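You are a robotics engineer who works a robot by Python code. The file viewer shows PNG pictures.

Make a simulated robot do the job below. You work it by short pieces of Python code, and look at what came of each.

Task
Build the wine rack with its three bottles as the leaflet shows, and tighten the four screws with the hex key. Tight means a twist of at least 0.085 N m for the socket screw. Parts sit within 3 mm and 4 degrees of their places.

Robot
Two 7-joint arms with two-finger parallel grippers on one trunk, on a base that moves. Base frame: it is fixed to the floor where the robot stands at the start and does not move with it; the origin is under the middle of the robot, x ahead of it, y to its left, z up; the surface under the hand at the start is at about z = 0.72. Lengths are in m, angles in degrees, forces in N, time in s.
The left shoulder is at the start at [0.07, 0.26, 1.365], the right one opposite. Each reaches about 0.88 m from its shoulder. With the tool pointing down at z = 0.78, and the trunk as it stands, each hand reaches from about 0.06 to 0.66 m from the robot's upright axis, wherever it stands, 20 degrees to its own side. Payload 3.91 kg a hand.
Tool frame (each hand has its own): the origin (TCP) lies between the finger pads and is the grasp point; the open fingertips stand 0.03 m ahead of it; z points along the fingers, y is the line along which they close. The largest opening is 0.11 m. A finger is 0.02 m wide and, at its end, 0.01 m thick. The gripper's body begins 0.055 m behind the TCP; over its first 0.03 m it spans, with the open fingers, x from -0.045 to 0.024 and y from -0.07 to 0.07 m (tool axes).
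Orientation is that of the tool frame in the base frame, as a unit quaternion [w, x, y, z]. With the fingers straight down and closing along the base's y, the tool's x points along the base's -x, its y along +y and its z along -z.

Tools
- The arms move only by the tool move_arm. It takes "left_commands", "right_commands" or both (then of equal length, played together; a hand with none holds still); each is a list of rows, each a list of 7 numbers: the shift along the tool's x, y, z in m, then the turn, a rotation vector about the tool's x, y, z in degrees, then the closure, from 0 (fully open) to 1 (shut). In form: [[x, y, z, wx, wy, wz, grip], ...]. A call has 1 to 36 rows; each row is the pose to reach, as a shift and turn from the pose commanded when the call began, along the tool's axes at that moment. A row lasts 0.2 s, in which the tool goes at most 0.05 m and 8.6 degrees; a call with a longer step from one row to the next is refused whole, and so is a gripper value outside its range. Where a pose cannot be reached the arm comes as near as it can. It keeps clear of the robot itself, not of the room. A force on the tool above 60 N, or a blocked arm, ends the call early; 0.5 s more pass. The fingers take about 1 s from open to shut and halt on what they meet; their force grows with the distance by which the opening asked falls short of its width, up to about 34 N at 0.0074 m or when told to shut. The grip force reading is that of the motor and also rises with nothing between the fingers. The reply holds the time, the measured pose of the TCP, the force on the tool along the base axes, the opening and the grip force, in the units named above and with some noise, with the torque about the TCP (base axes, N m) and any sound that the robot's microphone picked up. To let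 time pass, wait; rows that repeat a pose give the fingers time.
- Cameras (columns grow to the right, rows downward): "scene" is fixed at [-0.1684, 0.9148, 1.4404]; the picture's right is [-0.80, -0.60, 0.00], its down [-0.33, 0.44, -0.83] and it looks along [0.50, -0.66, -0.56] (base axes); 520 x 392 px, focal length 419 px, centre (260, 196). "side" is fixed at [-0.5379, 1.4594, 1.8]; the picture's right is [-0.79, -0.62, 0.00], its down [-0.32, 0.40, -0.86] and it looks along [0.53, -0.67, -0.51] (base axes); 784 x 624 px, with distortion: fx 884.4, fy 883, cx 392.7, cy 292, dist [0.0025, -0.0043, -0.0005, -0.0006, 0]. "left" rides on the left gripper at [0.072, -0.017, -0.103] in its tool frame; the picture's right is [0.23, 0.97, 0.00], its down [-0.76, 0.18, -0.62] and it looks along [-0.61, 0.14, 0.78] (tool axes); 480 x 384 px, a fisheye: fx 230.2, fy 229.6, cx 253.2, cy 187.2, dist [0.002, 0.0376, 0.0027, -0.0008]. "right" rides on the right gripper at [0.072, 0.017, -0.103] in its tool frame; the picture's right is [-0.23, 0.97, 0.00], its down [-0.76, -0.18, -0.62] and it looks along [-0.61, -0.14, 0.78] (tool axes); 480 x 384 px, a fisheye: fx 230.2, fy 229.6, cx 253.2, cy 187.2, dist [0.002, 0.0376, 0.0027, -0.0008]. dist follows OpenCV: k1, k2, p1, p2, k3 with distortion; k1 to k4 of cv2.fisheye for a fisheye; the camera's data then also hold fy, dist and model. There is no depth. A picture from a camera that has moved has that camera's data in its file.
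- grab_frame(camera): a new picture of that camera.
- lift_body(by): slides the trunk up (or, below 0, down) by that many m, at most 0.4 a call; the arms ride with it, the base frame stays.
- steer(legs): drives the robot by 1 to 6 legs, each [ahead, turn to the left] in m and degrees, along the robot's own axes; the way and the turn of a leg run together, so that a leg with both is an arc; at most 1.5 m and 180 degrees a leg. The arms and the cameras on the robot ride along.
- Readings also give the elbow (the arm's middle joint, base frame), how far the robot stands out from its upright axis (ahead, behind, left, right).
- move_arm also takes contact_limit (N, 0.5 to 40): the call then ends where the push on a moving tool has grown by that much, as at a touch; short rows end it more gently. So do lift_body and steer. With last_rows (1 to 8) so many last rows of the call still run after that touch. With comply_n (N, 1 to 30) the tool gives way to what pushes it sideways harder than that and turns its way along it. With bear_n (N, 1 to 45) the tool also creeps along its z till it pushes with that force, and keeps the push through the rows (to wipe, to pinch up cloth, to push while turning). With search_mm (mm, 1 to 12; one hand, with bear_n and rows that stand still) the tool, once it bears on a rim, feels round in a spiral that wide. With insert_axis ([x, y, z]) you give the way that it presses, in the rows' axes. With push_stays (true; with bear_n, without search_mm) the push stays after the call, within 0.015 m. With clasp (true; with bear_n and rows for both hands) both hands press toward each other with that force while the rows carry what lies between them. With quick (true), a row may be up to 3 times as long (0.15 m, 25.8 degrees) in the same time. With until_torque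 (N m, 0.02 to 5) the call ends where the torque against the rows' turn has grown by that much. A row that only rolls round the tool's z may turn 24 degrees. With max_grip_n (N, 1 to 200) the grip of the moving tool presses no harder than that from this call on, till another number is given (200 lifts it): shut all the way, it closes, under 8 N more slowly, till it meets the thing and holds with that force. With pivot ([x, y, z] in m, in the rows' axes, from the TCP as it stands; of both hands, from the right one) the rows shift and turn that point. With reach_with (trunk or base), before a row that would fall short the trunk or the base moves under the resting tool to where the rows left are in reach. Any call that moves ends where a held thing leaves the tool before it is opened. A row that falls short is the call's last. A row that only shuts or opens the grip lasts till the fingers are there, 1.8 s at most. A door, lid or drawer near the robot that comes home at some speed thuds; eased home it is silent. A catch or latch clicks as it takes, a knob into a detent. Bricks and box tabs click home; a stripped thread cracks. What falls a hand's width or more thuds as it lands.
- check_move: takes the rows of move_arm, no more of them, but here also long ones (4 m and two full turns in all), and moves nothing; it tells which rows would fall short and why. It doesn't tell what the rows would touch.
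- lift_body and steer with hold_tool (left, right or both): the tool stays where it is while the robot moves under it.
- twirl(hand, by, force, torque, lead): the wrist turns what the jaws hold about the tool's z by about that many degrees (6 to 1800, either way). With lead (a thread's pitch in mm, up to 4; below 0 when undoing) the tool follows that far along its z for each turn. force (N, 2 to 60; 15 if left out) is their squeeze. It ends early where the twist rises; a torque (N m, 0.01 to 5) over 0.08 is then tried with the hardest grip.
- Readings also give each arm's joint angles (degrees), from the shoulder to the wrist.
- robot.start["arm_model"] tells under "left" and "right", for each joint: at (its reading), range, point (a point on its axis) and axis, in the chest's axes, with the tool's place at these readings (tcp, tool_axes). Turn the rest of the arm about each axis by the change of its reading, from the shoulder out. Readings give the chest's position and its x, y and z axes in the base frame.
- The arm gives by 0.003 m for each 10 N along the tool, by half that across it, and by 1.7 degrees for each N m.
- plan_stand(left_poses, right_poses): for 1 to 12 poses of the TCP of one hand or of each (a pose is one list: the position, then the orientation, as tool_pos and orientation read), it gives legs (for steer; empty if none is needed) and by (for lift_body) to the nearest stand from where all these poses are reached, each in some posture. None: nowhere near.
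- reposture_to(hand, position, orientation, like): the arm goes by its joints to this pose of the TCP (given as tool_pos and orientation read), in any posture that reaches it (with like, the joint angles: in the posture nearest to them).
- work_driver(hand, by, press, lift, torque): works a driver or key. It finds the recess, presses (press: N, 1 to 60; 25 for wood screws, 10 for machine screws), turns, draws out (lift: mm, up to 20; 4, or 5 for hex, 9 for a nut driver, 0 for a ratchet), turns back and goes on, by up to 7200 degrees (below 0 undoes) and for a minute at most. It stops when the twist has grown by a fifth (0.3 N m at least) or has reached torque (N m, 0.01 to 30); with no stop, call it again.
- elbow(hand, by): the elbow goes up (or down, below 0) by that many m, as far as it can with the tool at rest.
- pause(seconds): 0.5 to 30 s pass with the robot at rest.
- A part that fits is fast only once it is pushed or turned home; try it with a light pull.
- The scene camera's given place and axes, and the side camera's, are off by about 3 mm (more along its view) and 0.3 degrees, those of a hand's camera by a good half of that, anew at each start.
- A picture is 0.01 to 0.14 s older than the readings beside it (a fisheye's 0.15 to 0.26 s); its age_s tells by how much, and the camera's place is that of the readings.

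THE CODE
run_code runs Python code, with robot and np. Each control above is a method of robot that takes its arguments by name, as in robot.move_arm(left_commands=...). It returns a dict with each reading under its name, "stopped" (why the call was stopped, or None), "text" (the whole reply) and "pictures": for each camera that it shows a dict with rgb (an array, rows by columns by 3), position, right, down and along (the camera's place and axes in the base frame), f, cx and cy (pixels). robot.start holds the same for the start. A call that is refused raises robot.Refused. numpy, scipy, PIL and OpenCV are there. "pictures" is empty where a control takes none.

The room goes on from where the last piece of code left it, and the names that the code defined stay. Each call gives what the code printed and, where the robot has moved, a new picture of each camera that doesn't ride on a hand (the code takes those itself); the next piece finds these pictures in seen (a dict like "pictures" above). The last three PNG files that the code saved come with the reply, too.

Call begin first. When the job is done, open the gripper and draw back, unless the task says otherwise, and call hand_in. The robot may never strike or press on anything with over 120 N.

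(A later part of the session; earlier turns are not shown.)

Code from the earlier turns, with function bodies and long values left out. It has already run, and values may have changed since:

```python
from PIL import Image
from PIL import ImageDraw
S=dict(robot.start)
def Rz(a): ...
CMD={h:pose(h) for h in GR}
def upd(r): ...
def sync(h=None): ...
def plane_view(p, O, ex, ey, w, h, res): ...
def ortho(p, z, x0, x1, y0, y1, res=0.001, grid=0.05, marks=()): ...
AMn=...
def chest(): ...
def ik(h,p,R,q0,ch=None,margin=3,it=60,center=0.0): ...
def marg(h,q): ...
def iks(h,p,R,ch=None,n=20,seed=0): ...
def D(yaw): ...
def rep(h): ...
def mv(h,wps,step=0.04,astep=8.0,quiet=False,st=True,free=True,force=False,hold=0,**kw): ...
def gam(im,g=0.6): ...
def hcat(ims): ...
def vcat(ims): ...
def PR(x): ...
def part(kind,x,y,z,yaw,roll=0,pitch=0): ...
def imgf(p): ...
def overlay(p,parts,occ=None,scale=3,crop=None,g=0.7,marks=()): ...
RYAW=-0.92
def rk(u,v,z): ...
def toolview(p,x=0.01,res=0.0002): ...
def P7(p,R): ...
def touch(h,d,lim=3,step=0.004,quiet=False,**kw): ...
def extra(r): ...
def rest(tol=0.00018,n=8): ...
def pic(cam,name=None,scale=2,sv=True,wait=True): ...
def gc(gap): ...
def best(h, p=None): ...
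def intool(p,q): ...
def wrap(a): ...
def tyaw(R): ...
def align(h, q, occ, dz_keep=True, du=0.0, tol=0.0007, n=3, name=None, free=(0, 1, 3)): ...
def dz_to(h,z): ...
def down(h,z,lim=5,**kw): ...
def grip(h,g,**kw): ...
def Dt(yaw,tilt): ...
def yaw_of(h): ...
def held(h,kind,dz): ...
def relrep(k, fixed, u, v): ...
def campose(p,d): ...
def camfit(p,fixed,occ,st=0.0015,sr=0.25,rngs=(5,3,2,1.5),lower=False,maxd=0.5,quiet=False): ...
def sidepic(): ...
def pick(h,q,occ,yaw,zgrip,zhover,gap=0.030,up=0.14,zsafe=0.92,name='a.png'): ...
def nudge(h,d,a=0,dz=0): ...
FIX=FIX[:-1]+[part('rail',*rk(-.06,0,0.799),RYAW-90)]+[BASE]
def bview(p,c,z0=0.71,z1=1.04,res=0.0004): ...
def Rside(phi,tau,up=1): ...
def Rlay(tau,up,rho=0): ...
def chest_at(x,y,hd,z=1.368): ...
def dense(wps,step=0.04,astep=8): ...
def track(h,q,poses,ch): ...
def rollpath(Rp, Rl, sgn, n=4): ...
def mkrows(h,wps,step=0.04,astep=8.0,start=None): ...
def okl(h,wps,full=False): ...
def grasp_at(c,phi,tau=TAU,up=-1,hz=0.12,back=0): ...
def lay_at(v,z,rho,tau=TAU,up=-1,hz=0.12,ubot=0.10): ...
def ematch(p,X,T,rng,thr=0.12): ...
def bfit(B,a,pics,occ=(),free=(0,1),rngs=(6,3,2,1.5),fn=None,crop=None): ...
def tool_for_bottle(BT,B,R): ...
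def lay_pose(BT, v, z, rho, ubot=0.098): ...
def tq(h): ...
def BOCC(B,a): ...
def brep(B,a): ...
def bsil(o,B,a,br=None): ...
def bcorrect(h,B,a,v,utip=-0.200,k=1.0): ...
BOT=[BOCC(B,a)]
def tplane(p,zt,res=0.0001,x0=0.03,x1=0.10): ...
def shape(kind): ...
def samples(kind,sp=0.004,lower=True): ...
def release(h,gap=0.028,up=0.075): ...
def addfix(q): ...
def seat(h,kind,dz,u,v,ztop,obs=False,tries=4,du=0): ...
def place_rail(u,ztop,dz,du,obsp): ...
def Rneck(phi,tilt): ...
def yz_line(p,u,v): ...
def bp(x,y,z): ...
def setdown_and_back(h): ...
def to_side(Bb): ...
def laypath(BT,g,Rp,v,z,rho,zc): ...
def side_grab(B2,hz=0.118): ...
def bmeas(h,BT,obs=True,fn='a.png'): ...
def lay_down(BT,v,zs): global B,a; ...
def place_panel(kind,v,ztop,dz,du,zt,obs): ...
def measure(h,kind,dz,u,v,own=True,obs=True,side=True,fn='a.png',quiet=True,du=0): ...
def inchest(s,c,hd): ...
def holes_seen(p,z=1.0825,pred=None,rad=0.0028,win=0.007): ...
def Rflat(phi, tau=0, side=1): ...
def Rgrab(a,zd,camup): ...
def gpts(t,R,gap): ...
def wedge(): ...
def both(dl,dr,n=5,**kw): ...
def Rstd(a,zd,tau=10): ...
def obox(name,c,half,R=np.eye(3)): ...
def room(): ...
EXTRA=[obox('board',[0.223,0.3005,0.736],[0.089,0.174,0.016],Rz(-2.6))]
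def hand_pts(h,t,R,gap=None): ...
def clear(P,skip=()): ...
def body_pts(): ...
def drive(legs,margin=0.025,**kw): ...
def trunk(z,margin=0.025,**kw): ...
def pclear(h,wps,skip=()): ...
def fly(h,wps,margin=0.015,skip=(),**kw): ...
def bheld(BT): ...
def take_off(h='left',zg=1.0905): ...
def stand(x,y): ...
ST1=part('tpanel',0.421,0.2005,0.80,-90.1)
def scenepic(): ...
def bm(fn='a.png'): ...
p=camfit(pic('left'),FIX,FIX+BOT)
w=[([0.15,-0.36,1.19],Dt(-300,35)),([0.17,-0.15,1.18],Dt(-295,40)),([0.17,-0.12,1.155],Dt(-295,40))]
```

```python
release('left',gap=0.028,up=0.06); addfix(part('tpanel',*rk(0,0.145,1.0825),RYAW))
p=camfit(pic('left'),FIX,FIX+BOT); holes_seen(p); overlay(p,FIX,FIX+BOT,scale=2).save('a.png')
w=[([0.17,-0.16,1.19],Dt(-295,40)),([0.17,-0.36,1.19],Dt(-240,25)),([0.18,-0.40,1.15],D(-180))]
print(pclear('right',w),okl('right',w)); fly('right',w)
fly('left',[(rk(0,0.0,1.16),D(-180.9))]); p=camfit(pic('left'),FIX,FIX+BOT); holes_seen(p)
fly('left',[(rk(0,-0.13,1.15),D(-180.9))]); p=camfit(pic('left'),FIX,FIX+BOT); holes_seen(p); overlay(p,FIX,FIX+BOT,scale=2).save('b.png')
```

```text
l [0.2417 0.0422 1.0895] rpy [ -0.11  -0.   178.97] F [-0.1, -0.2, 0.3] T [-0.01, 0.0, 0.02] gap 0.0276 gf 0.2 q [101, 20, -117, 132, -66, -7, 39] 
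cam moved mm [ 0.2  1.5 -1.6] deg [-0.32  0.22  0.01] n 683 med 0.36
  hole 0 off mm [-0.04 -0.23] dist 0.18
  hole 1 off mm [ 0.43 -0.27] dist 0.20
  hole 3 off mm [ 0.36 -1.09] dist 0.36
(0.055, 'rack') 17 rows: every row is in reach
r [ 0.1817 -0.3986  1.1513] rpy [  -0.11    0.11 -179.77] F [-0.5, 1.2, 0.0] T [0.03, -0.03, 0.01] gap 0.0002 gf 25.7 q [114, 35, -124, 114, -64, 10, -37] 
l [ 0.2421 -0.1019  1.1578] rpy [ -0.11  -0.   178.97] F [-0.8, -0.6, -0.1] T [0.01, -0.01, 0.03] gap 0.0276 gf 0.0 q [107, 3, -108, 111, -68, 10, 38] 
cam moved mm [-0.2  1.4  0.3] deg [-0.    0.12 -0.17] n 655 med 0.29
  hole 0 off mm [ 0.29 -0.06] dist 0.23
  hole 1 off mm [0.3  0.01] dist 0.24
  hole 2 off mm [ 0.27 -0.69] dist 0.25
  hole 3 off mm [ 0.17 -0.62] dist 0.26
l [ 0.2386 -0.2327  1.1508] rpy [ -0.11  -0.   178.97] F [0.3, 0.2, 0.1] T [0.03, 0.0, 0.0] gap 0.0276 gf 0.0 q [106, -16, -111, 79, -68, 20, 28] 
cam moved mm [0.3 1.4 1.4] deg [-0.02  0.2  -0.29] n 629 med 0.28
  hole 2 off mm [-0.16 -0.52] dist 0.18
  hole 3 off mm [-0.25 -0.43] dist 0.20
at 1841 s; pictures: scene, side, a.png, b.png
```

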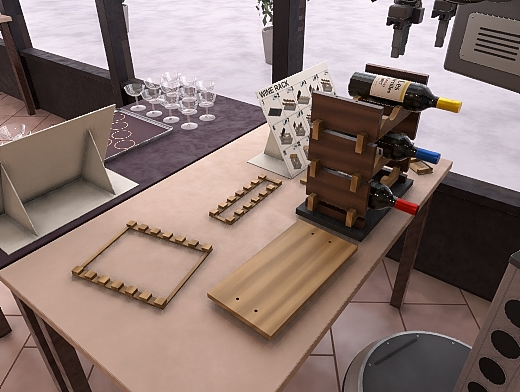

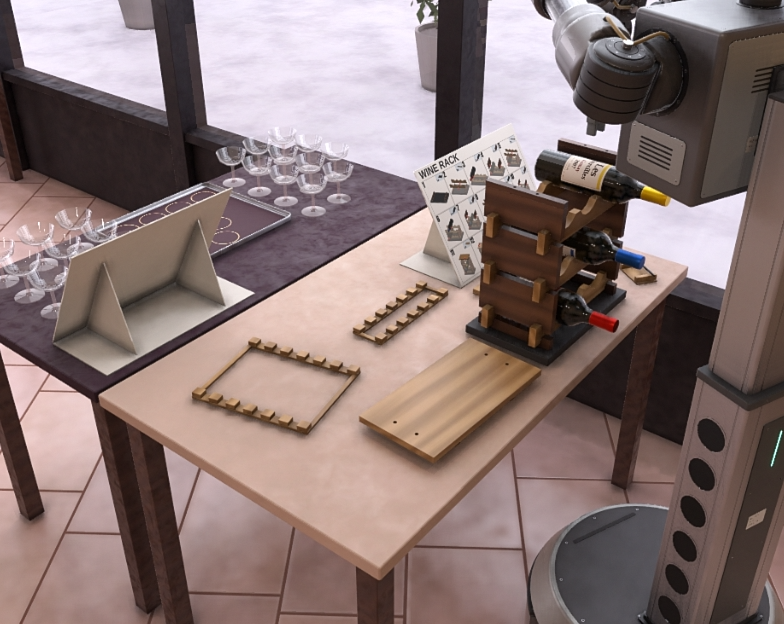

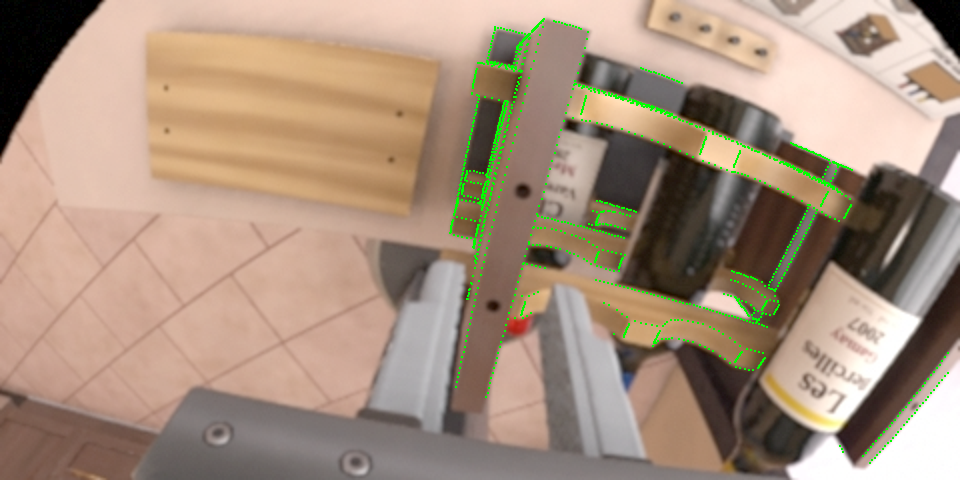

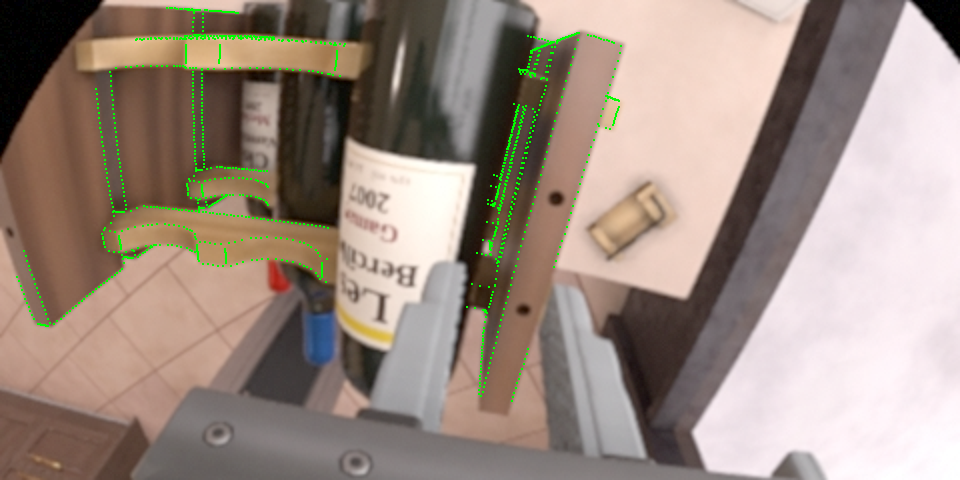

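```python
print(AMn['left']['rng'])
cp,cR=chest(); print(cp,cR)
def chat(x,y,hd,z): return (np.array([x,y,z]),Rz(hd))
for bx,by,hd in[(-0.42,0.14,0),(-0.42,0.14,-10),(-0.48,0.16,-10),(-0.48,0.16,0)]:
    for side in(1,-1):
        for nm,P_,ph,zs in[('pick',[0.12,0.32,0.745],-15,(1.05,1.15,1.25)),('place',[0.17,-0.085,1.089],-14,(1.2,1.3,1.4))]:
            for z in zs:
                qs=iks('left',np.array(P_),Rflat(ph,0,side),chat(bx,by,hd,z),n=8)
                print(bx,by,hd,side,nm,z,[(np.round(q).astype(int).tolist(),round(marg('left',q))) for q in qs[:2]])
```

```text
[[ -66.  170.]
 [ -23.  147.]
 [-147.  147.]
 [   2.  144.]
 [ -84.   84.]
 [-115.  115.]
 [-172.  172.]]
[-0.1662  0.0353  1.3989] [[ 0.9247  0.3806  0.0001]
 [-0.3806  0.9247 -0.0003]
 [-0.0002  0.0003  1.    ]]
-0.42 0.14 0 1 pick 1.05 [([14, 35, -58, 115, 42, -22, -70], 29), ([-4, 13, -19, 116, 5, -19, -80], 28)]
-0.42 0.14 0 1 pick 1.15 [([13, 31, -64, 96, 45, -8, -61], 39), ([-6, 11, -18, 99, 4, -1, -82], 34)]
-0.42 0.14 0 1 pick 1.25 [([12, 22, -66, 71, 47, 8, -51], 37), ([-1, 12, -28, 76, 14, 18, -75], 35)]
-0.42 0.14 0 1 place 1.2 [([82, -19, -112, 77, 46, -82, -26], 4)]
-0.42 0.14 0 1 place 1.3 []
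-0.42 0.14 0 1 place 1.4 []
-0.42 0.14 0 -1 pick 1.05 [([-1, 21, -29, 116, 16, -19, 103], 28)]
-0.42 0.14 0 -1 pick 1.15 [([-3, 17, -28, 99, 15, -1, 104], 40)]
-0.42 0.14 0 -1 pick 1.25 [([-1, 11, -26, 76, 12, 18, 103], 34), ([54, -12, 144, 62, 75, -106, -142], 3)]
-0.42 0.14 0 -1 place 1.2 [([78, -20, -110, 75, 57, -79, 141], 3), ([91, -20, -105, 80, -31, -84, -134], 3)]
-0.42 0.14 0 -1 place 1.3 []
-0.42 0.14 0 -1 place 1.4 []
-0.42 0.14 -10 1 pick 1.05 [([2, 41, -50, 122, 49, -20, -73], 22), ([-11, 24, -20, 122, 21, -18, -77], 22)]
-0.42 0.14 -10 1 pick 1.15 [([-12, 20, -21, 104, 20, 0, -75], 40), ([0, 35, -52, 102, 48, -6, -64], 36)]
-0.42 0.14 -10 1 pick 1.25 [([-9, 14, -19, 82, 17, 18, -74], 37), ([2, 27, -54, 78, 49, 9, -54], 35)]
-0.42 0.14 -10 1 place 1.2 [([46, -20, -68, 83, 76, -43, -104], 3)]
-0.42 0.14 -10 1 place 1.3 [([37, -18, -70, 75, 68, -32, -91], 5)]
-0.42 0.14 -10 1 place 1.4 [([35, -17, -78, 57, 66, -25, -71], 6), ([77, -19, -133, 69, -16, -89, 56], 4)]
-0.42 0.14 -10 -1 pick 1.05 [([-11, 26, -22, 122, 23, -18, 103], 22)]
-0.42 0.14 -10 -1 pick 1.15 [([-11, 22, -24, 104, 23, -1, 106], 40)]
-0.42 0.14 -10 -1 pick 1.25 [([-9, 15, -20, 82, 18, 18, 106], 38), ([-10, -4, 15, 81, -21, 17, 82], 19)]
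-0.42 0.14 -10 -1 place 1.2 [([86, -9, -94, 88, -53, -95, -123], 14), ([46, -20, -68, 83, 76, -43, 76], 3)]
-0.42 0.14 -10 -1 place 1.3 [([84, -14, -113, 80, -47, -92, -111], 9), ([35, -19, -66, 75, 66, -29, 86], 4)]
-0.42 0.14 -10 -1 place 1.4 [([77, -20, -132, 68, -27, -88, -114], 3)]
-0.48 0.16 -10 1 pick 1.05 [([15, 40, -57, 112, 48, -24, -65], 32), ([-4, 13, -10, 114, 6, -19, -80], 30)]
-0.48 0.16 -10 1 pick 1.15 [([12, 34, -59, 93, 48, -9, -58], 36), ([-5, 10, -9, 97, 4, -1, -81], 33)]
-0.48 0.16 -10 1 pick 1.25 [([0, 12, -19, 73, 15, 18, -74], 35), ([12, 24, -61, 67, 50, 5, -47], 34)]
-0.48 0.16 -10 1 place 1.2 [([71, -12, -97, 69, 60, -69, -52], 11), ([62, -14, -84, 68, 64, -58, -69], 9)]
-0.48 0.16 -10 1 place 1.3 [([57, -15, -93, 58, 61, -52, -54], 8)]
-0.48 0.16 -10 1 place 1.4 [([62, -17, -123, 44, 42, -64, -7], 6), ([49, -20, -98, 36, 55, -41, -37], 3)]
-0.48 0.16 -10 -1 pick 1.05 [([-2, 21, -20, 114, 17, -20, 104], 30)]
-0.48 0.16 -10 -1 pick 1.15 [([-3, 17, -20, 96, 17, -2, 105], 40), ([71, -15, 144, 92, 58, -112, -115], 3)]
-0.48 0.16 -10 -1 pick 1.25 [([0, 11, -18, 73, 14, 18, 105], 34)]
-0.48 0.16 -10 -1 place 1.2 [([95, -14, -109, 74, -42, -78, -119], 9), ([59, -16, -77, 68, 64, -53, 104], 7)]
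-0.48 0.16 -10 -1 place 1.3 [([87, -17, -123, 67, -27, -78, -121], 6), ([47, -18, -74, 58, 60, -37, 109], 5)]
-0.48 0.16 -10 -1 place 1.4 [([48, -20, -95, 36, 56, -39, 141], 3), ([74, -20, -135, 52, 2, -75, -141], 3)]
-0.48 0.16 0 1 pick 1.05 [([30, 34, -73, 105, 47, -26, -59], 37), ([6, 13, -24, 106, 8, -19, -78], 36)]
-0.48 0.16 0 1 pick 1.15 [([29, 28, -81, 85, 52, -14, -49], 32), ([4, 9, -21, 89, 6, 0, -80], 32)]
-0.48 0.16 0 1 pick 1.25 [([21, 17, -71, 58, 48, 6, -43], 36), ([9, 8, -29, 64, 13, 19, -74], 31)]
-0.48 0.16 0 1 place 1.2 []
-0.48 0.16 0 1 place 1.3 []
-0.48 0.16 0 1 place 1.4 []
-0.48 0.16 0 -1 pick 1.05 [([8, 16, -29, 106, 13, -19, 104], 38)]
-0.48 0.16 0 -1 pick 1.15 [([6, 13, -28, 89, 12, -1, 104], 36), ([70, -19, 144, 80, 75, -104, -136], 3)]
-0.48 0.16 0 -1 pick 1.25 [([8, 7, -26, 65, 10, 19, 103], 30)]
-0.48 0.16 0 -1 place 1.2 []
-0.48 0.16 0 -1 place 1.3 []
-0.48 0.16 0 -1 place 1.4 []
at 1841 s; pictures: none, as the robot has not moved
```

```python
def best(h,P_,R_,ch,q0s):
    b=(-1,None)
    for q0 in q0s:
        q,e,an=ik(h,np.array(P_),R_,q0,ch,center=0.3)
        if e<0.002 and an<1 and marg(h,q)>b[0]: b=(round(marg(h,q)),np.round(q).astype(int).tolist())
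    return b
res=[]
for bx in(-0.36,-0.42,-0.48):
  for by in(-0.15,-0.05,0.05):
    for hd in(0,-10,-20):
      for z in(1.28,1.38):
        ch=chat(bx,by,hd,z)
        l=best('left',[0.17,-0.085,1.089],Rflat(-16,0,1),ch,[[30,10,-60,90,50,-20,-70]])
        r=best('right',[0.22,-0.36,1.16],Dt(-280,35),ch,[[97,63,-110,118,-46,13,64]])
        r2=best('right',[0.22,-0.12,1.17],Dt(-280,35),ch,[[97,23,-110,118,-46,13,64]])
        res.append((min(l[0],r[0]),bx,by,hd,z,l,r,r2))
for r in sorted(res,key=lambda r:-r[0])[:16]: print(r)
```

```text
(27, -0.36, -0.15, 0, 1.38, (30, [12, 16, -57, 114, 43, -25, -87]), (27, [92, 45, -93, 95, -57, 18, 65]), (30, [92, 15, -92, 87, -54, 6, 84]))
(27, -0.42, -0.15, 0, 1.38, (40, [21, 17, -59, 104, 40, -26, -77]), (27, [94, 37, -97, 77, -57, 25, 57]), (29, [93, 10, -93, 68, -55, 15, 74]))
(27, -0.42, -0.15, -10, 1.38, (32, [12, 22, -49, 112, 43, -26, -82]), (27, [95, 18, -101, 60, -57, 33, 52]), (14, [94, -9, -99, 48, -53, 27, 67]))
(26, -0.36, -0.05, -10, 1.38, (28, [8, 5, -54, 111, 51, -21, -100]), (26, [95, 35, -101, 75, -58, 32, 49]), (30, [93, 13, -94, 81, -54, 16, 73]))
(26, -0.36, -0.05, -20, 1.38, (26, [0, 7, -44, 118, 52, -19, -105]), (26, [96, 16, -106, 58, -58, 41, 43]), (20, [94, -3, -97, 64, -54, 24, 66]))
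(26, -0.48, -0.15, 0, 1.38, (39, [30, 16, -61, 93, 36, -25, -66]), (26, [95, 25, -103, 52, -58, 37, 48]), (22, [94, -1, -102, 41, -54, 31, 64]))
(25, -0.42, -0.05, -10, 1.38, (31, [17, 8, -54, 103, 49, -24, -90]), (25, [96, 22, -108, 51, -59, 44, 40]), (28, [94, 5, -98, 59, -55, 26, 63]))
(25, -0.48, -0.05, 0, 1.38, (26, [34, 3, -68, 82, 44, -26, -69]), (25, [97, 28, -115, 42, -59, 50, 37]), (28, [94, 13, -99, 52, -56, 29, 59]))
(24, -0.36, -0.05, 0, 1.38, (25, [15, 2, -64, 103, 50, -23, -94]), (24, [95, 53, -97, 88, -60, 26, 52]), (29, [92, 29, -92, 94, -55, 10, 79]))
(24, -0.42, -0.15, 0, 1.28, (27, [28, 16, -57, 117, 43, -42, -85]), (24, [107, 36, -102, 77, -60, 34, 63]), (28, [104, 9, -96, 68, -56, 25, 81]))
(24, -0.42, -0.05, 0, 1.38, (26, [25, 3, -66, 93, 48, -25, -82]), (24, [96, 43, -102, 69, -60, 34, 45]), (29, [93, 23, -94, 76, -55, 18, 70]))
(24, -0.42, -0.05, -10, 1.28, (26, [22, 3, -51, 115, 54, -38, -106]), (24, [108, 21, -115, 52, -60, 53, 45]), (27, [106, 4, -101, 59, -56, 36, 69]))
(24, -0.48, -0.15, 0, 1.28, (38, [37, 18, -59, 106, 35, -41, -69]), (24, [107, 24, -110, 53, -60, 46, 52]), (21, [105, -2, -107, 41, -54, 41, 71]))
(23, -0.36, -0.15, -10, 1.38, (23, [2, 19, -47, 121, 45, -23, -92]), (28, [93, 28, -96, 82, -56, 23, 61]), (23, [93, 0, -93, 72, -54, 13, 77]))
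(23, -0.48, -0.15, -10, 1.38, (41, [21, 24, -51, 103, 40, -27, -71]), (23, [96, 3, -124, 31, -42, 59, 55]), (3, [95, -20, -144, 25, -2, 58, 107]))
(23, -0.48, -0.05, 0, 1.28, (28, [41, 5, -68, 95, 46, -41, -75]), (23, [109, 27, -124, 43, -59, 60, 42]), (26, [106, 12, -105, 52, -58, 39, 65]))
at 1841 s; pictures: none, as the robot has not moved
```

```python
for bx,by,hd in[(-0.39,-0.05,-8),(-0.40,-0.06,-5),(-0.42,-0.05,-5),(-0.40,-0.06,10)]:
    for z in(1.15,1.22,1.30):
        ch=chat(bx,by,hd,z); print(bx,by,hd,z,[best('left',P_,Rflat(ph,0,1),ch,[[0,30,-30,90,20,0,-70]]) for P_,ph in[([0.12,0.32,0.745],-15),([0.03,0.34,0.745],-15),([0.10,0.33,0.9],-15)]])
print(S['robot x, y, heading'], {k:S[k] for k in S if 'stand' in k or 'reach' in k or 'out' in k})
```

```text
-0.39 -0.05 -8 1.15 [(45, [-19, 47, -24, 99, 33, 11, -47]), (34, [-32, 53, -29, 104, 48, 15, -46]), (18, [-32, 71, -21, 126, 47, -8, -44])]
-0.39 -0.05 -8 1.22 [(51, [-15, 39, -24, 83, 29, 22, -48]), (39, [-27, 42, -26, 89, 40, 26, -46]), (29, [-27, 61, -25, 115, 43, 0, -45])]
-0.39 -0.05 -8 1.3 [(52, [-8, 29, -24, 60, 27, 38, -48]), (46, [-20, 31, -23, 66, 34, 41, -46]), (43, [-23, 50, -25, 101, 36, 11, -46])]
-0.4 -0.06 -5 1.15 [(48, [-14, 46, -24, 96, 27, 11, -48]), (39, [-27, 53, -29, 102, 42, 15, -45]), (21, [-24, 69, -21, 123, 38, -8, -41])]
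-0.4 -0.06 -5 1.22 [(56, [-10, 38, -25, 81, 25, 23, -49]), (43, [-23, 42, -27, 87, 36, 26, -46]), (31, [-21, 59, -24, 113, 34, 1, -44])]
-0.4 -0.06 -5 1.3 [(52, [-3, 29, -25, 57, 23, 39, -50]), (51, [-15, 32, -24, 65, 30, 41, -47]), (46, [-17, 48, -25, 98, 30, 12, -46])]
-0.42 -0.05 -5 1.15 [(49, [-11, 44, -24, 95, 24, 10, -49]), (42, [-24, 51, -28, 102, 38, 14, -47]), (22, [-19, 65, -19, 122, 31, -10, -42])]
-0.42 -0.05 -5 1.22 [(59, [-7, 37, -26, 79, 23, 22, -50]), (46, [-20, 41, -27, 86, 33, 25, -47]), (33, [-17, 56, -23, 111, 29, -1, -45])]
-0.42 -0.05 -5 1.3 [(50, [0, 27, -26, 54, 22, 38, -50]), (53, [-13, 31, -25, 64, 29, 40, -48]), (47, [-14, 46, -24, 97, 27, 11, -48])]
-0.4 -0.06 10 1.15 [(55, [6, 36, -33, 89, 9, 11, -55]), (45, [-7, 44, -32, 99, 17, 14, -53]), (28, [5, 49, -25, 116, 5, -10, -45])]
-0.4 -0.06 10 1.22 [(53, [8, 30, -35, 73, 11, 23, -56]), (60, [-5, 37, -34, 83, 16, 25, -54]), (38, [3, 44, -28, 106, 8, -1, -50])]
-0.4 -0.06 10 1.3 [(44, [14, 21, -37, 46, 11, 41, -57]), (52, [1, 29, -35, 60, 16, 40, -56]), (52, [3, 38, -32, 92, 10, 11, -54])]
[-0.169, 0.0366, -22.5] {'stands out': [0.585, 0.284, 0.33, 0.536], 'right hand out of reach, approached as far as the arm can': 'row 3 (row 3: joint 4 at its end (1 is at the shoulder); short by 0.008 m and 3.0 degrees)', "right joints allow a turn about the tool's z of": [210.0, -130.0], "left joints allow a turn about the tool's z of": [110.0, -150.0]}
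at 1841 s; pictures: none, as the robot has not moved
```

```python
both([0,0.10,0.05],[0,0.03,0.05])
x,y,hd=S['robot x, y, heading']; tx,ty=-0.40,-0.055; an=np.degrees(np.arctan2(y-ty,x-tx)); d=np.hypot(x-tx,y-ty)
drive([[0,an-hd],[-d,0],[0,-6-an]]); rep('left'); rep('right'); print(S['right_elbow'],S['left_elbow'])
```

```text
L [ 0.2403 -0.1349  1.2033] [0.2, 0.2, -0.5] [0.01, 0.04, 0.04] 0.0276 R [ 0.1798 -0.3684  1.2018] [0.0, 0.6, 0.0]
clearance (0.084, 'rack') base [-0.395, -0.0564, -5.3] chest [-0.3936, -0.057, 1.4018] None []
l [ 0.0461 -0.0986  1.203 ] rpy [  -0.15   -0.21 -163.56] F [-1.6, -0.6, 0.4] T [-0.01, 0.02, -0.03] gap 0.0276 gf 0.0 q [112, 0, -105, 104, -70, 17, 36] 
r [ 0.0578 -0.339   1.2025] rpy [   0.02    0.11 -162.62] F [1.2, -0.6, 0.6] T [0.02, 0.02, -0.04] gap 0.0002 gf 25.8 q [118, 33, -120, 118, -67, 15, -31] 
[-0.0638, -0.5324, 1.5463] [0.0522, 0.1319, 1.534]
at 1851 s; pictures: scene, side
```

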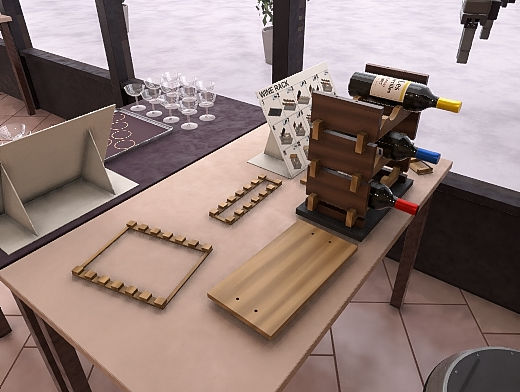

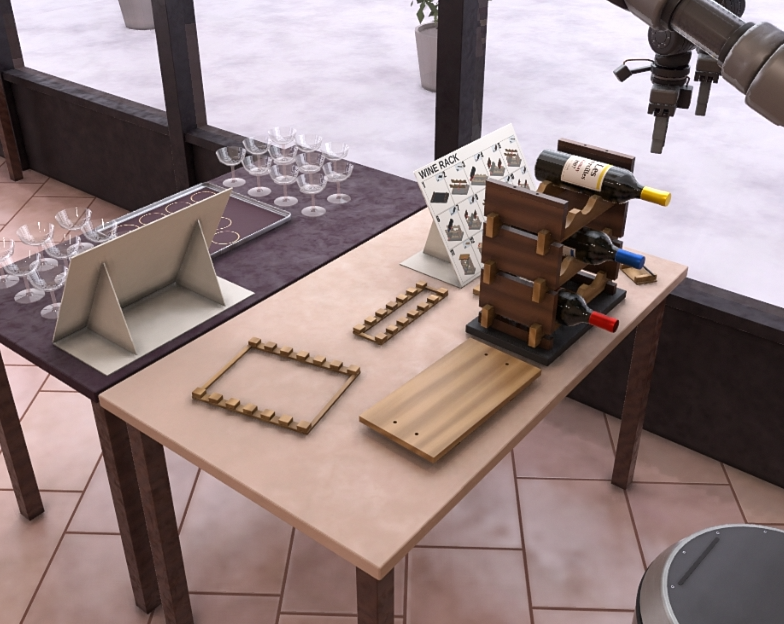

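```python
fly('right',[([0.0,-0.40,1.20],D(-180))])
w=[([0.06,0.22,1.15],D(-105),gc(0.04)),([0.06,0.32,1.05],Rflat(-15,45,1),gc(0.04)),([0.02,0.345,0.98],Rflat(-15,0,1),gc(0.04))]
print(pclear('left',w),okl('left',w)); fly('left',w)
trunk(1.26); rep('left'); rep('right')
```

```text
r [-0.0001 -0.4012  1.2005] rpy [  0.11   0.   179.89] F [-0.1, 0.1, -0.2] T [0.03, -0.05, -0.01] gap 0.0002 gf 26.2 q [121, 46, -121, 129, -71, 12, -16] 
(0.08, 'rack') 19 rows: every row is in reach
l [0.0212 0.3429 0.9793] rpy [  90.08   -0.16 -105.  ] F [0.3, 1.1, -1.0] T [-0.01, 0.03, 0.01] gap 0.0397 gf 0.1 q [11, 61, -99, 93, 84, 3, -32] 
clearance (0.082, 'table') chest [-0.3922, -0.0557, 1.2585] None []
l [0.0208 0.3425 0.8354] rpy [  90.08   -0.16 -105.  ] F [-0.8, 0.9, -0.1] T [0.02, 0.01, 0.0] gap 0.0397 gf 0.0 q [10, 61, -98, 94, 84, 3, -32] 
r [-0.0004 -0.4022  1.0569] rpy [  0.23   0.   179.89] F [-0.4, 0.3, 0.9] T [0.02, 0.0, -0.04] gap 0.0002 gf 25.9 q [122, 45, -122, 129, -70, 12, -16]
at 1864 s; pictures: scene, side
```

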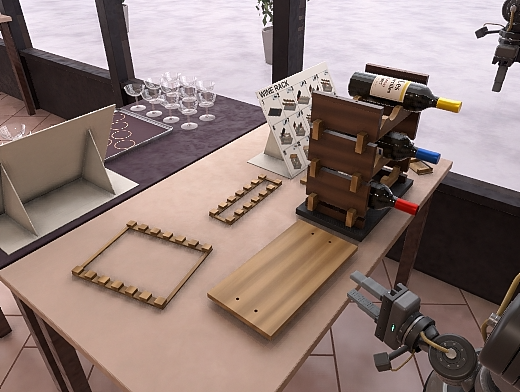

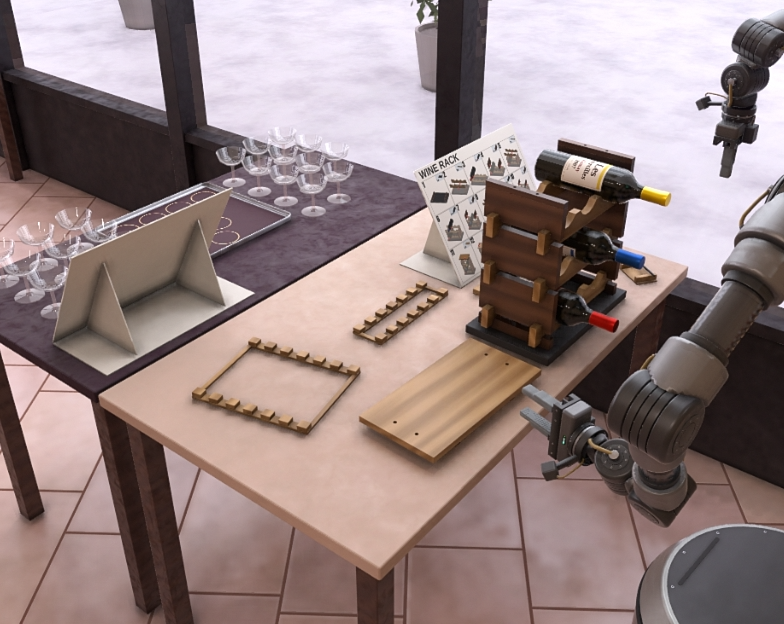

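```python
r=upd(robot.elbow(hand='left',by=-0.12)); print(extra(r)); rest(); sync(); rep('left'); print(S['left_elbow'])
fly('left',[([0.012,0.345,0.748],Rflat(-15,0,1))],margin=0.008)
p=pic('left'); im=Image.fromarray(p['rgb'][:260]).rotate(90,expand=True); gam(im.resize((im.width*3,im.height*3),Image.BICUBIC),0.7).save('a.png'); print(p['position'])
```

```text
['left hand out of reach, approached as far as the arm can: row 1']
l [0.0218 0.3426 0.8357] rpy [  90.08   -0.16 -105.  ] F [-0.2, 0.0, -0.3] T [-0.03, 0.01, 0.01] gap 0.0397 gf 0.2 q [-33, 24, 15, 102, -10, 23, -66] 
[-0.4487, 0.3692, 0.9532]
l [0.0079 0.3469 0.7472] rpy [  89.81    0.15 -105.11] F [0.1, -0.1, 0.1] T [-0.01, -0.03, -0.01] gap 0.0397 gf 0.0 q [-28, 22, 9, 82, -9, 37, -72] 
[-0.0724  0.4406  0.7329]
at 1870 s; pictures: scene, side, a.png
```

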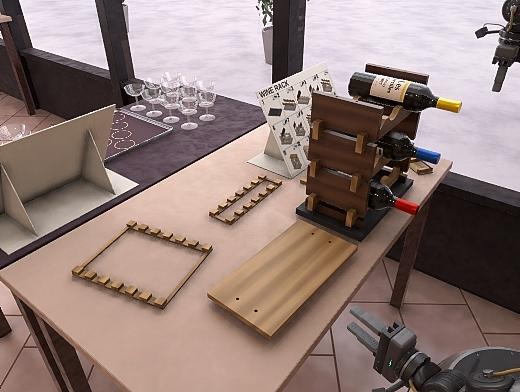

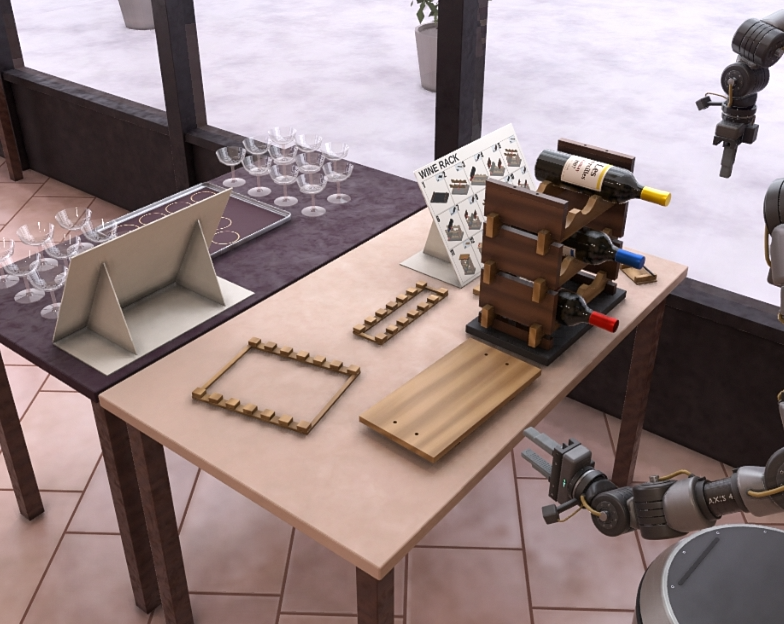

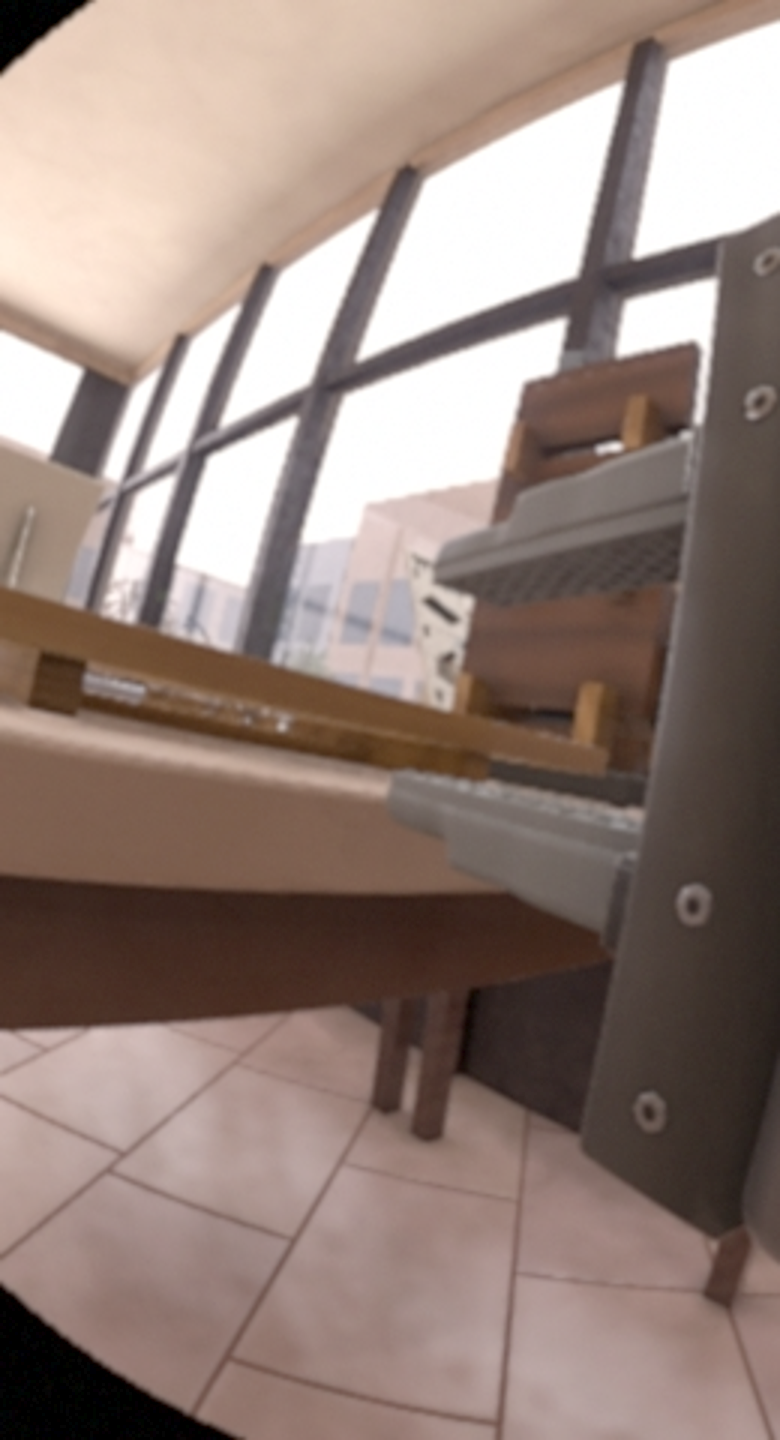

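```python
pA=p
BC=np.array([0.2232,0.3005]); BYAW=-2.6
def bfront(p,off=-0.089,z0=0.68,z1=0.78,res=0.0004,w0=-0.2,w1=0.2):
    M=Rz(BYAW); O=np.r_[BC,0]+M@[off,w1,z1]
    im=gam(Image.fromarray(plane_view(p,O,M@[0,-1,0],[0,0,-1],w1-w0,z1-z0,res)),0.7); d=ImageDraw.Draw(im,'RGBA')
    for z in np.arange(z0,z1,0.01): r=(z1-z)/res; d.line([(0,r),(im.width,r)],fill=(0,255,255,60)); d.text((2,r),'%.2f'%z,fill=(0,0,255,255))
    for v in np.arange(w0,w1,0.02): c=(w1-v)/res; d.line([(c,0),(c,im.height)],fill=(0,255,255,60)); d.text((c,2),'%.2f'%v,fill=(0,0,255,255))
    return im
fly('left',[([0.012,0.26,0.745],Rflat(5,0,1))],margin=0.008); pB=pic('left'); print(pB['position'])
fly('left',[([0.012,0.17,0.745],Rflat(5,0,1))],margin=0.008); pC=pic('left'); print(pC['position'])
vcat([bfront(q) for q in(pA,pB,pC)]).save('a.png')
hcat([gam(Image.fromarray(q['rgb'][:260]).rotate(90,expand=True).resize((520,960),Image.BICUBIC),0.7) for q in(pB,pC)]).save('b.png')
```

```text
l [0.0112 0.2577 0.7471] rpy [ 90.1   -0.23 -84.96] F [0.2, -0.7, -0.1] T [0.02, -0.01, 0.0] gap 0.0397 gf 0.1 q [-27, 1, 7, 91, 5, 25, -84] 
[-0.0973  0.3189  0.7299]
l [0.0139 0.1726 0.7442] rpy [ 89.99  -0.11 -84.96] F [0.5, -0.3, -0.1] T [-0.01, -0.02, 0.0] gap 0.0397 gf 0.0 q [-26, -6, 1, 90, 7, 26, -92] 
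[-0.0966  0.2335  0.7262]
at 1877 s; pictures: scene, side, a.png, b.png
```

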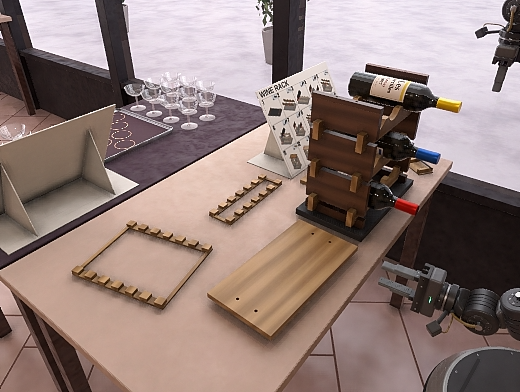

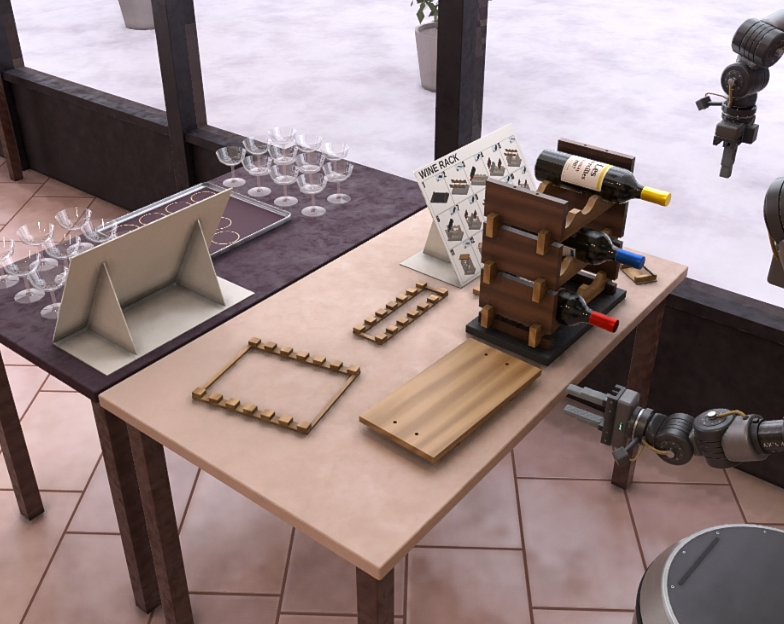

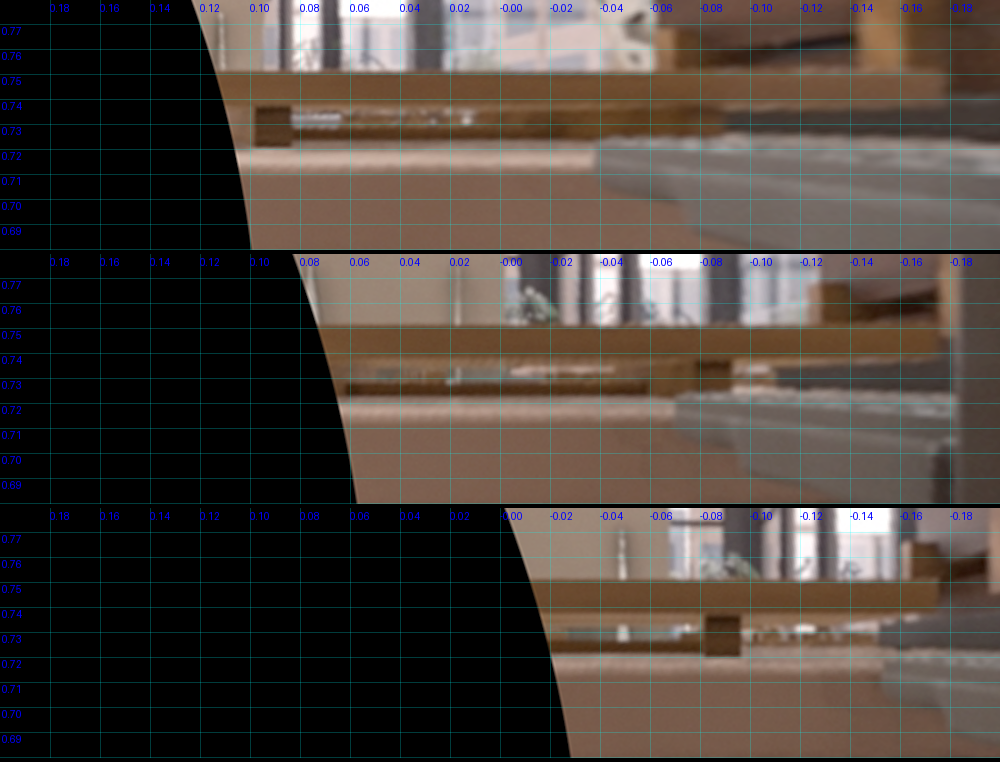

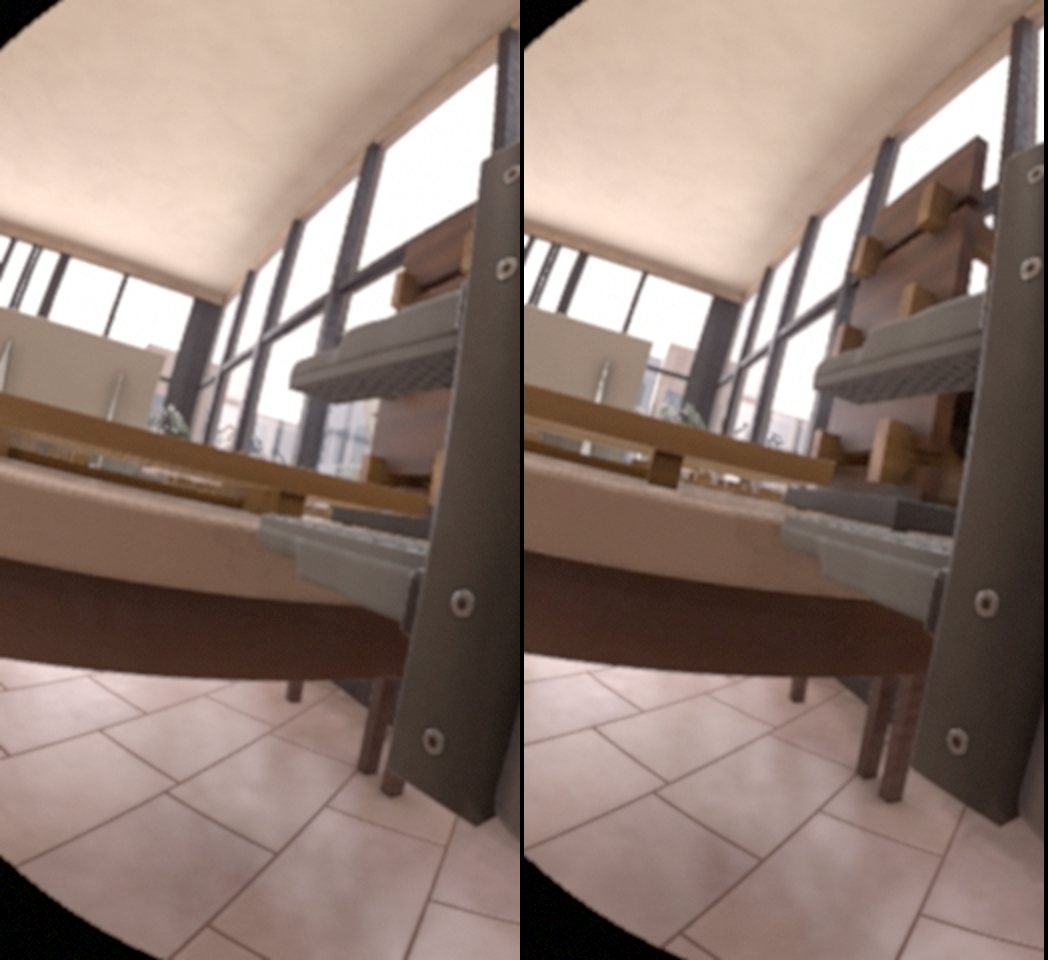

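```python
t,R=pC['tool']
def toolview(p,xo,y0=-0.075,y1=0.075,z0=-0.065,z1=0.04,res=0.0002):
    t,R=p['tool']; im=gam(Image.fromarray(plane_view(p,t+R@[xo,y1,z1],-R[:,2],-R[:,1],z1-z0,y1-y0,res)),0.7); d=ImageDraw.Draw(im,'RGBA')
    for y in np.arange(-0.07,y1,0.01): r=(y1-y)/res; d.line([(0,r),(im.width,r)],fill=(0,255,255,70)); d.text((2,r),'%.2f'%y,fill=(0,0,255,255))
    for z in np.arange(-0.06,z1,0.01): c=(z1-z)/res; d.line([(c,0),(c,im.height)],fill=(0,255,255,70)); d.text((c,2),'%.2f'%z,fill=(0,0,255,255))
    return im
hcat([toolview(pC,0.01),toolview(pC,0.024)]).save('a.png')
sc=scenepic(); s=sidepic()
hcat([ortho(q,0.72,0.03,0.16,0.10,0.5,res=0.0005,grid=0.02) for q in(sc,)]).save('b.png')
vcat([ortho(q,0.7515,0.10,0.34,0.10,0.5,res=0.0005,grid=0.02) for q in(sc,s)]).save('c.png')
```

```text
at 1878 s; pictures: scene, side, a.png, b.png, c.png
```

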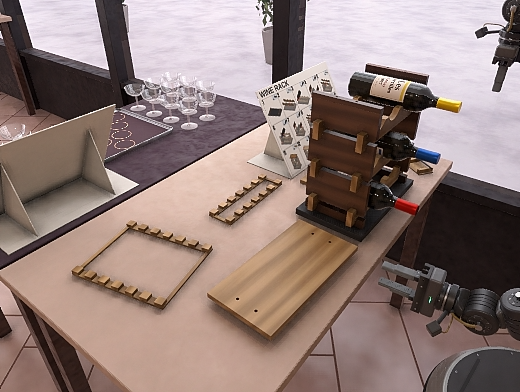

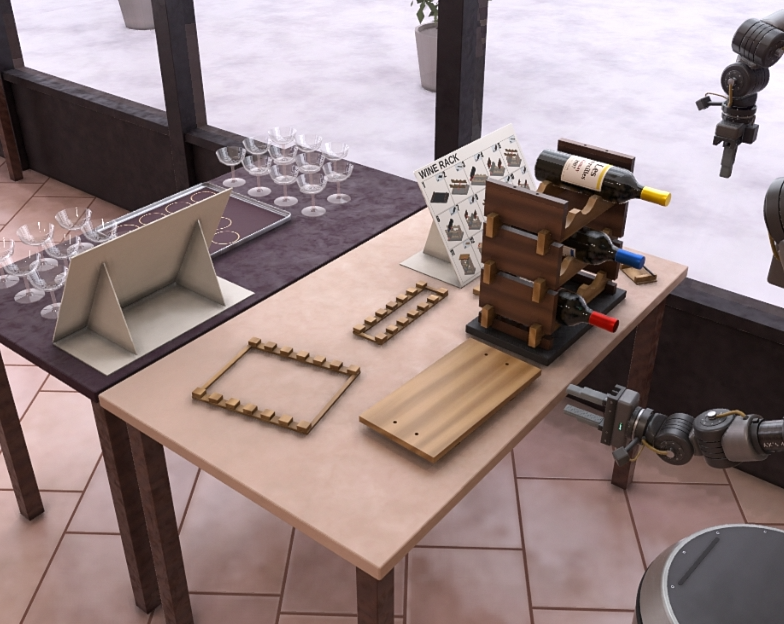

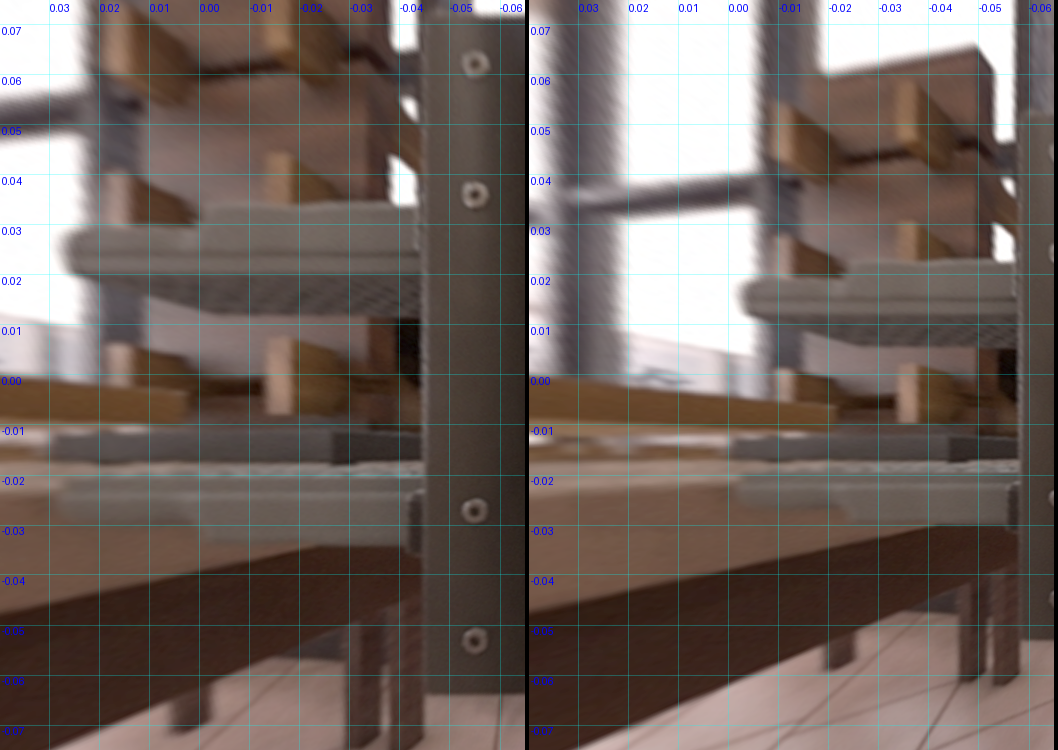

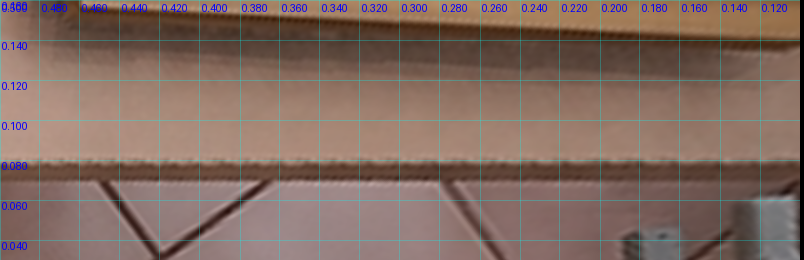

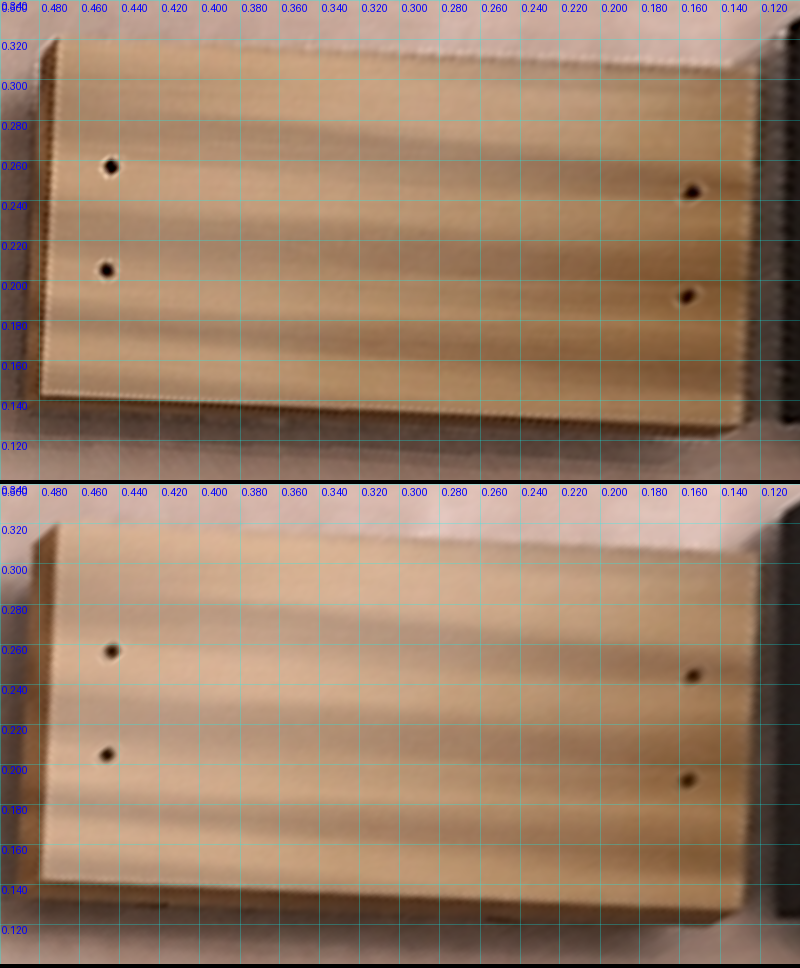

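```python
BC=np.array([0.2244,0.3003]); BYAW=-2.5
def bk(u,v,z): return np.r_[BC+(Rz(BYAW)@[u,v,0])[:2],z]
mv('left',[([0.01,0.25,0.752],Rflat(0,1.5,1),gc(0.024)),([0.03,0.305,0.752],Rflat(-1,1.5,1),gc(0.024))])
sync('left'); touch('left',np.array([0.098,0.305,0.7495])-CMD['left'][0],lim=3,step=0.005)
p=pic('left'); im=toolview(p,0.01,y0=-0.04,y1=0.04,z0=-0.04,z1=0.07,res=0.00012); im.save('a.png'); bfront(p,w0=-0.1,w1=0.1,res=0.0002,z0=0.70,z1=0.78).save('b.png'); print(p['tool'][0])
```

```text
l [0.0296 0.3058 0.7497] rpy [ 88.39   0.1  -91.03] F [-0.5, -0.1, -0.3] T [-0.03, -0.01, 0.02] gap 0.0235 gf 0.1 q [-26, 10, 9, 90, 0, 24, -77] 
touch [0.0993 0.3039 0.75  ] [-0.1, 0.4, -0.7] -> l [0.0991 0.304  0.7502] rpy [ 88.39   0.1  -91.03] F [0.1, -0.2, -0.4] T [0.02, 0.01, -0.02] gap 0.0235 gf 0.0 q [-16, 11, 8, 84, -1, 20, -78] 
[0.1006 0.3031 0.7503]
at 1885 s; pictures: scene, side, a.png, b.png
```

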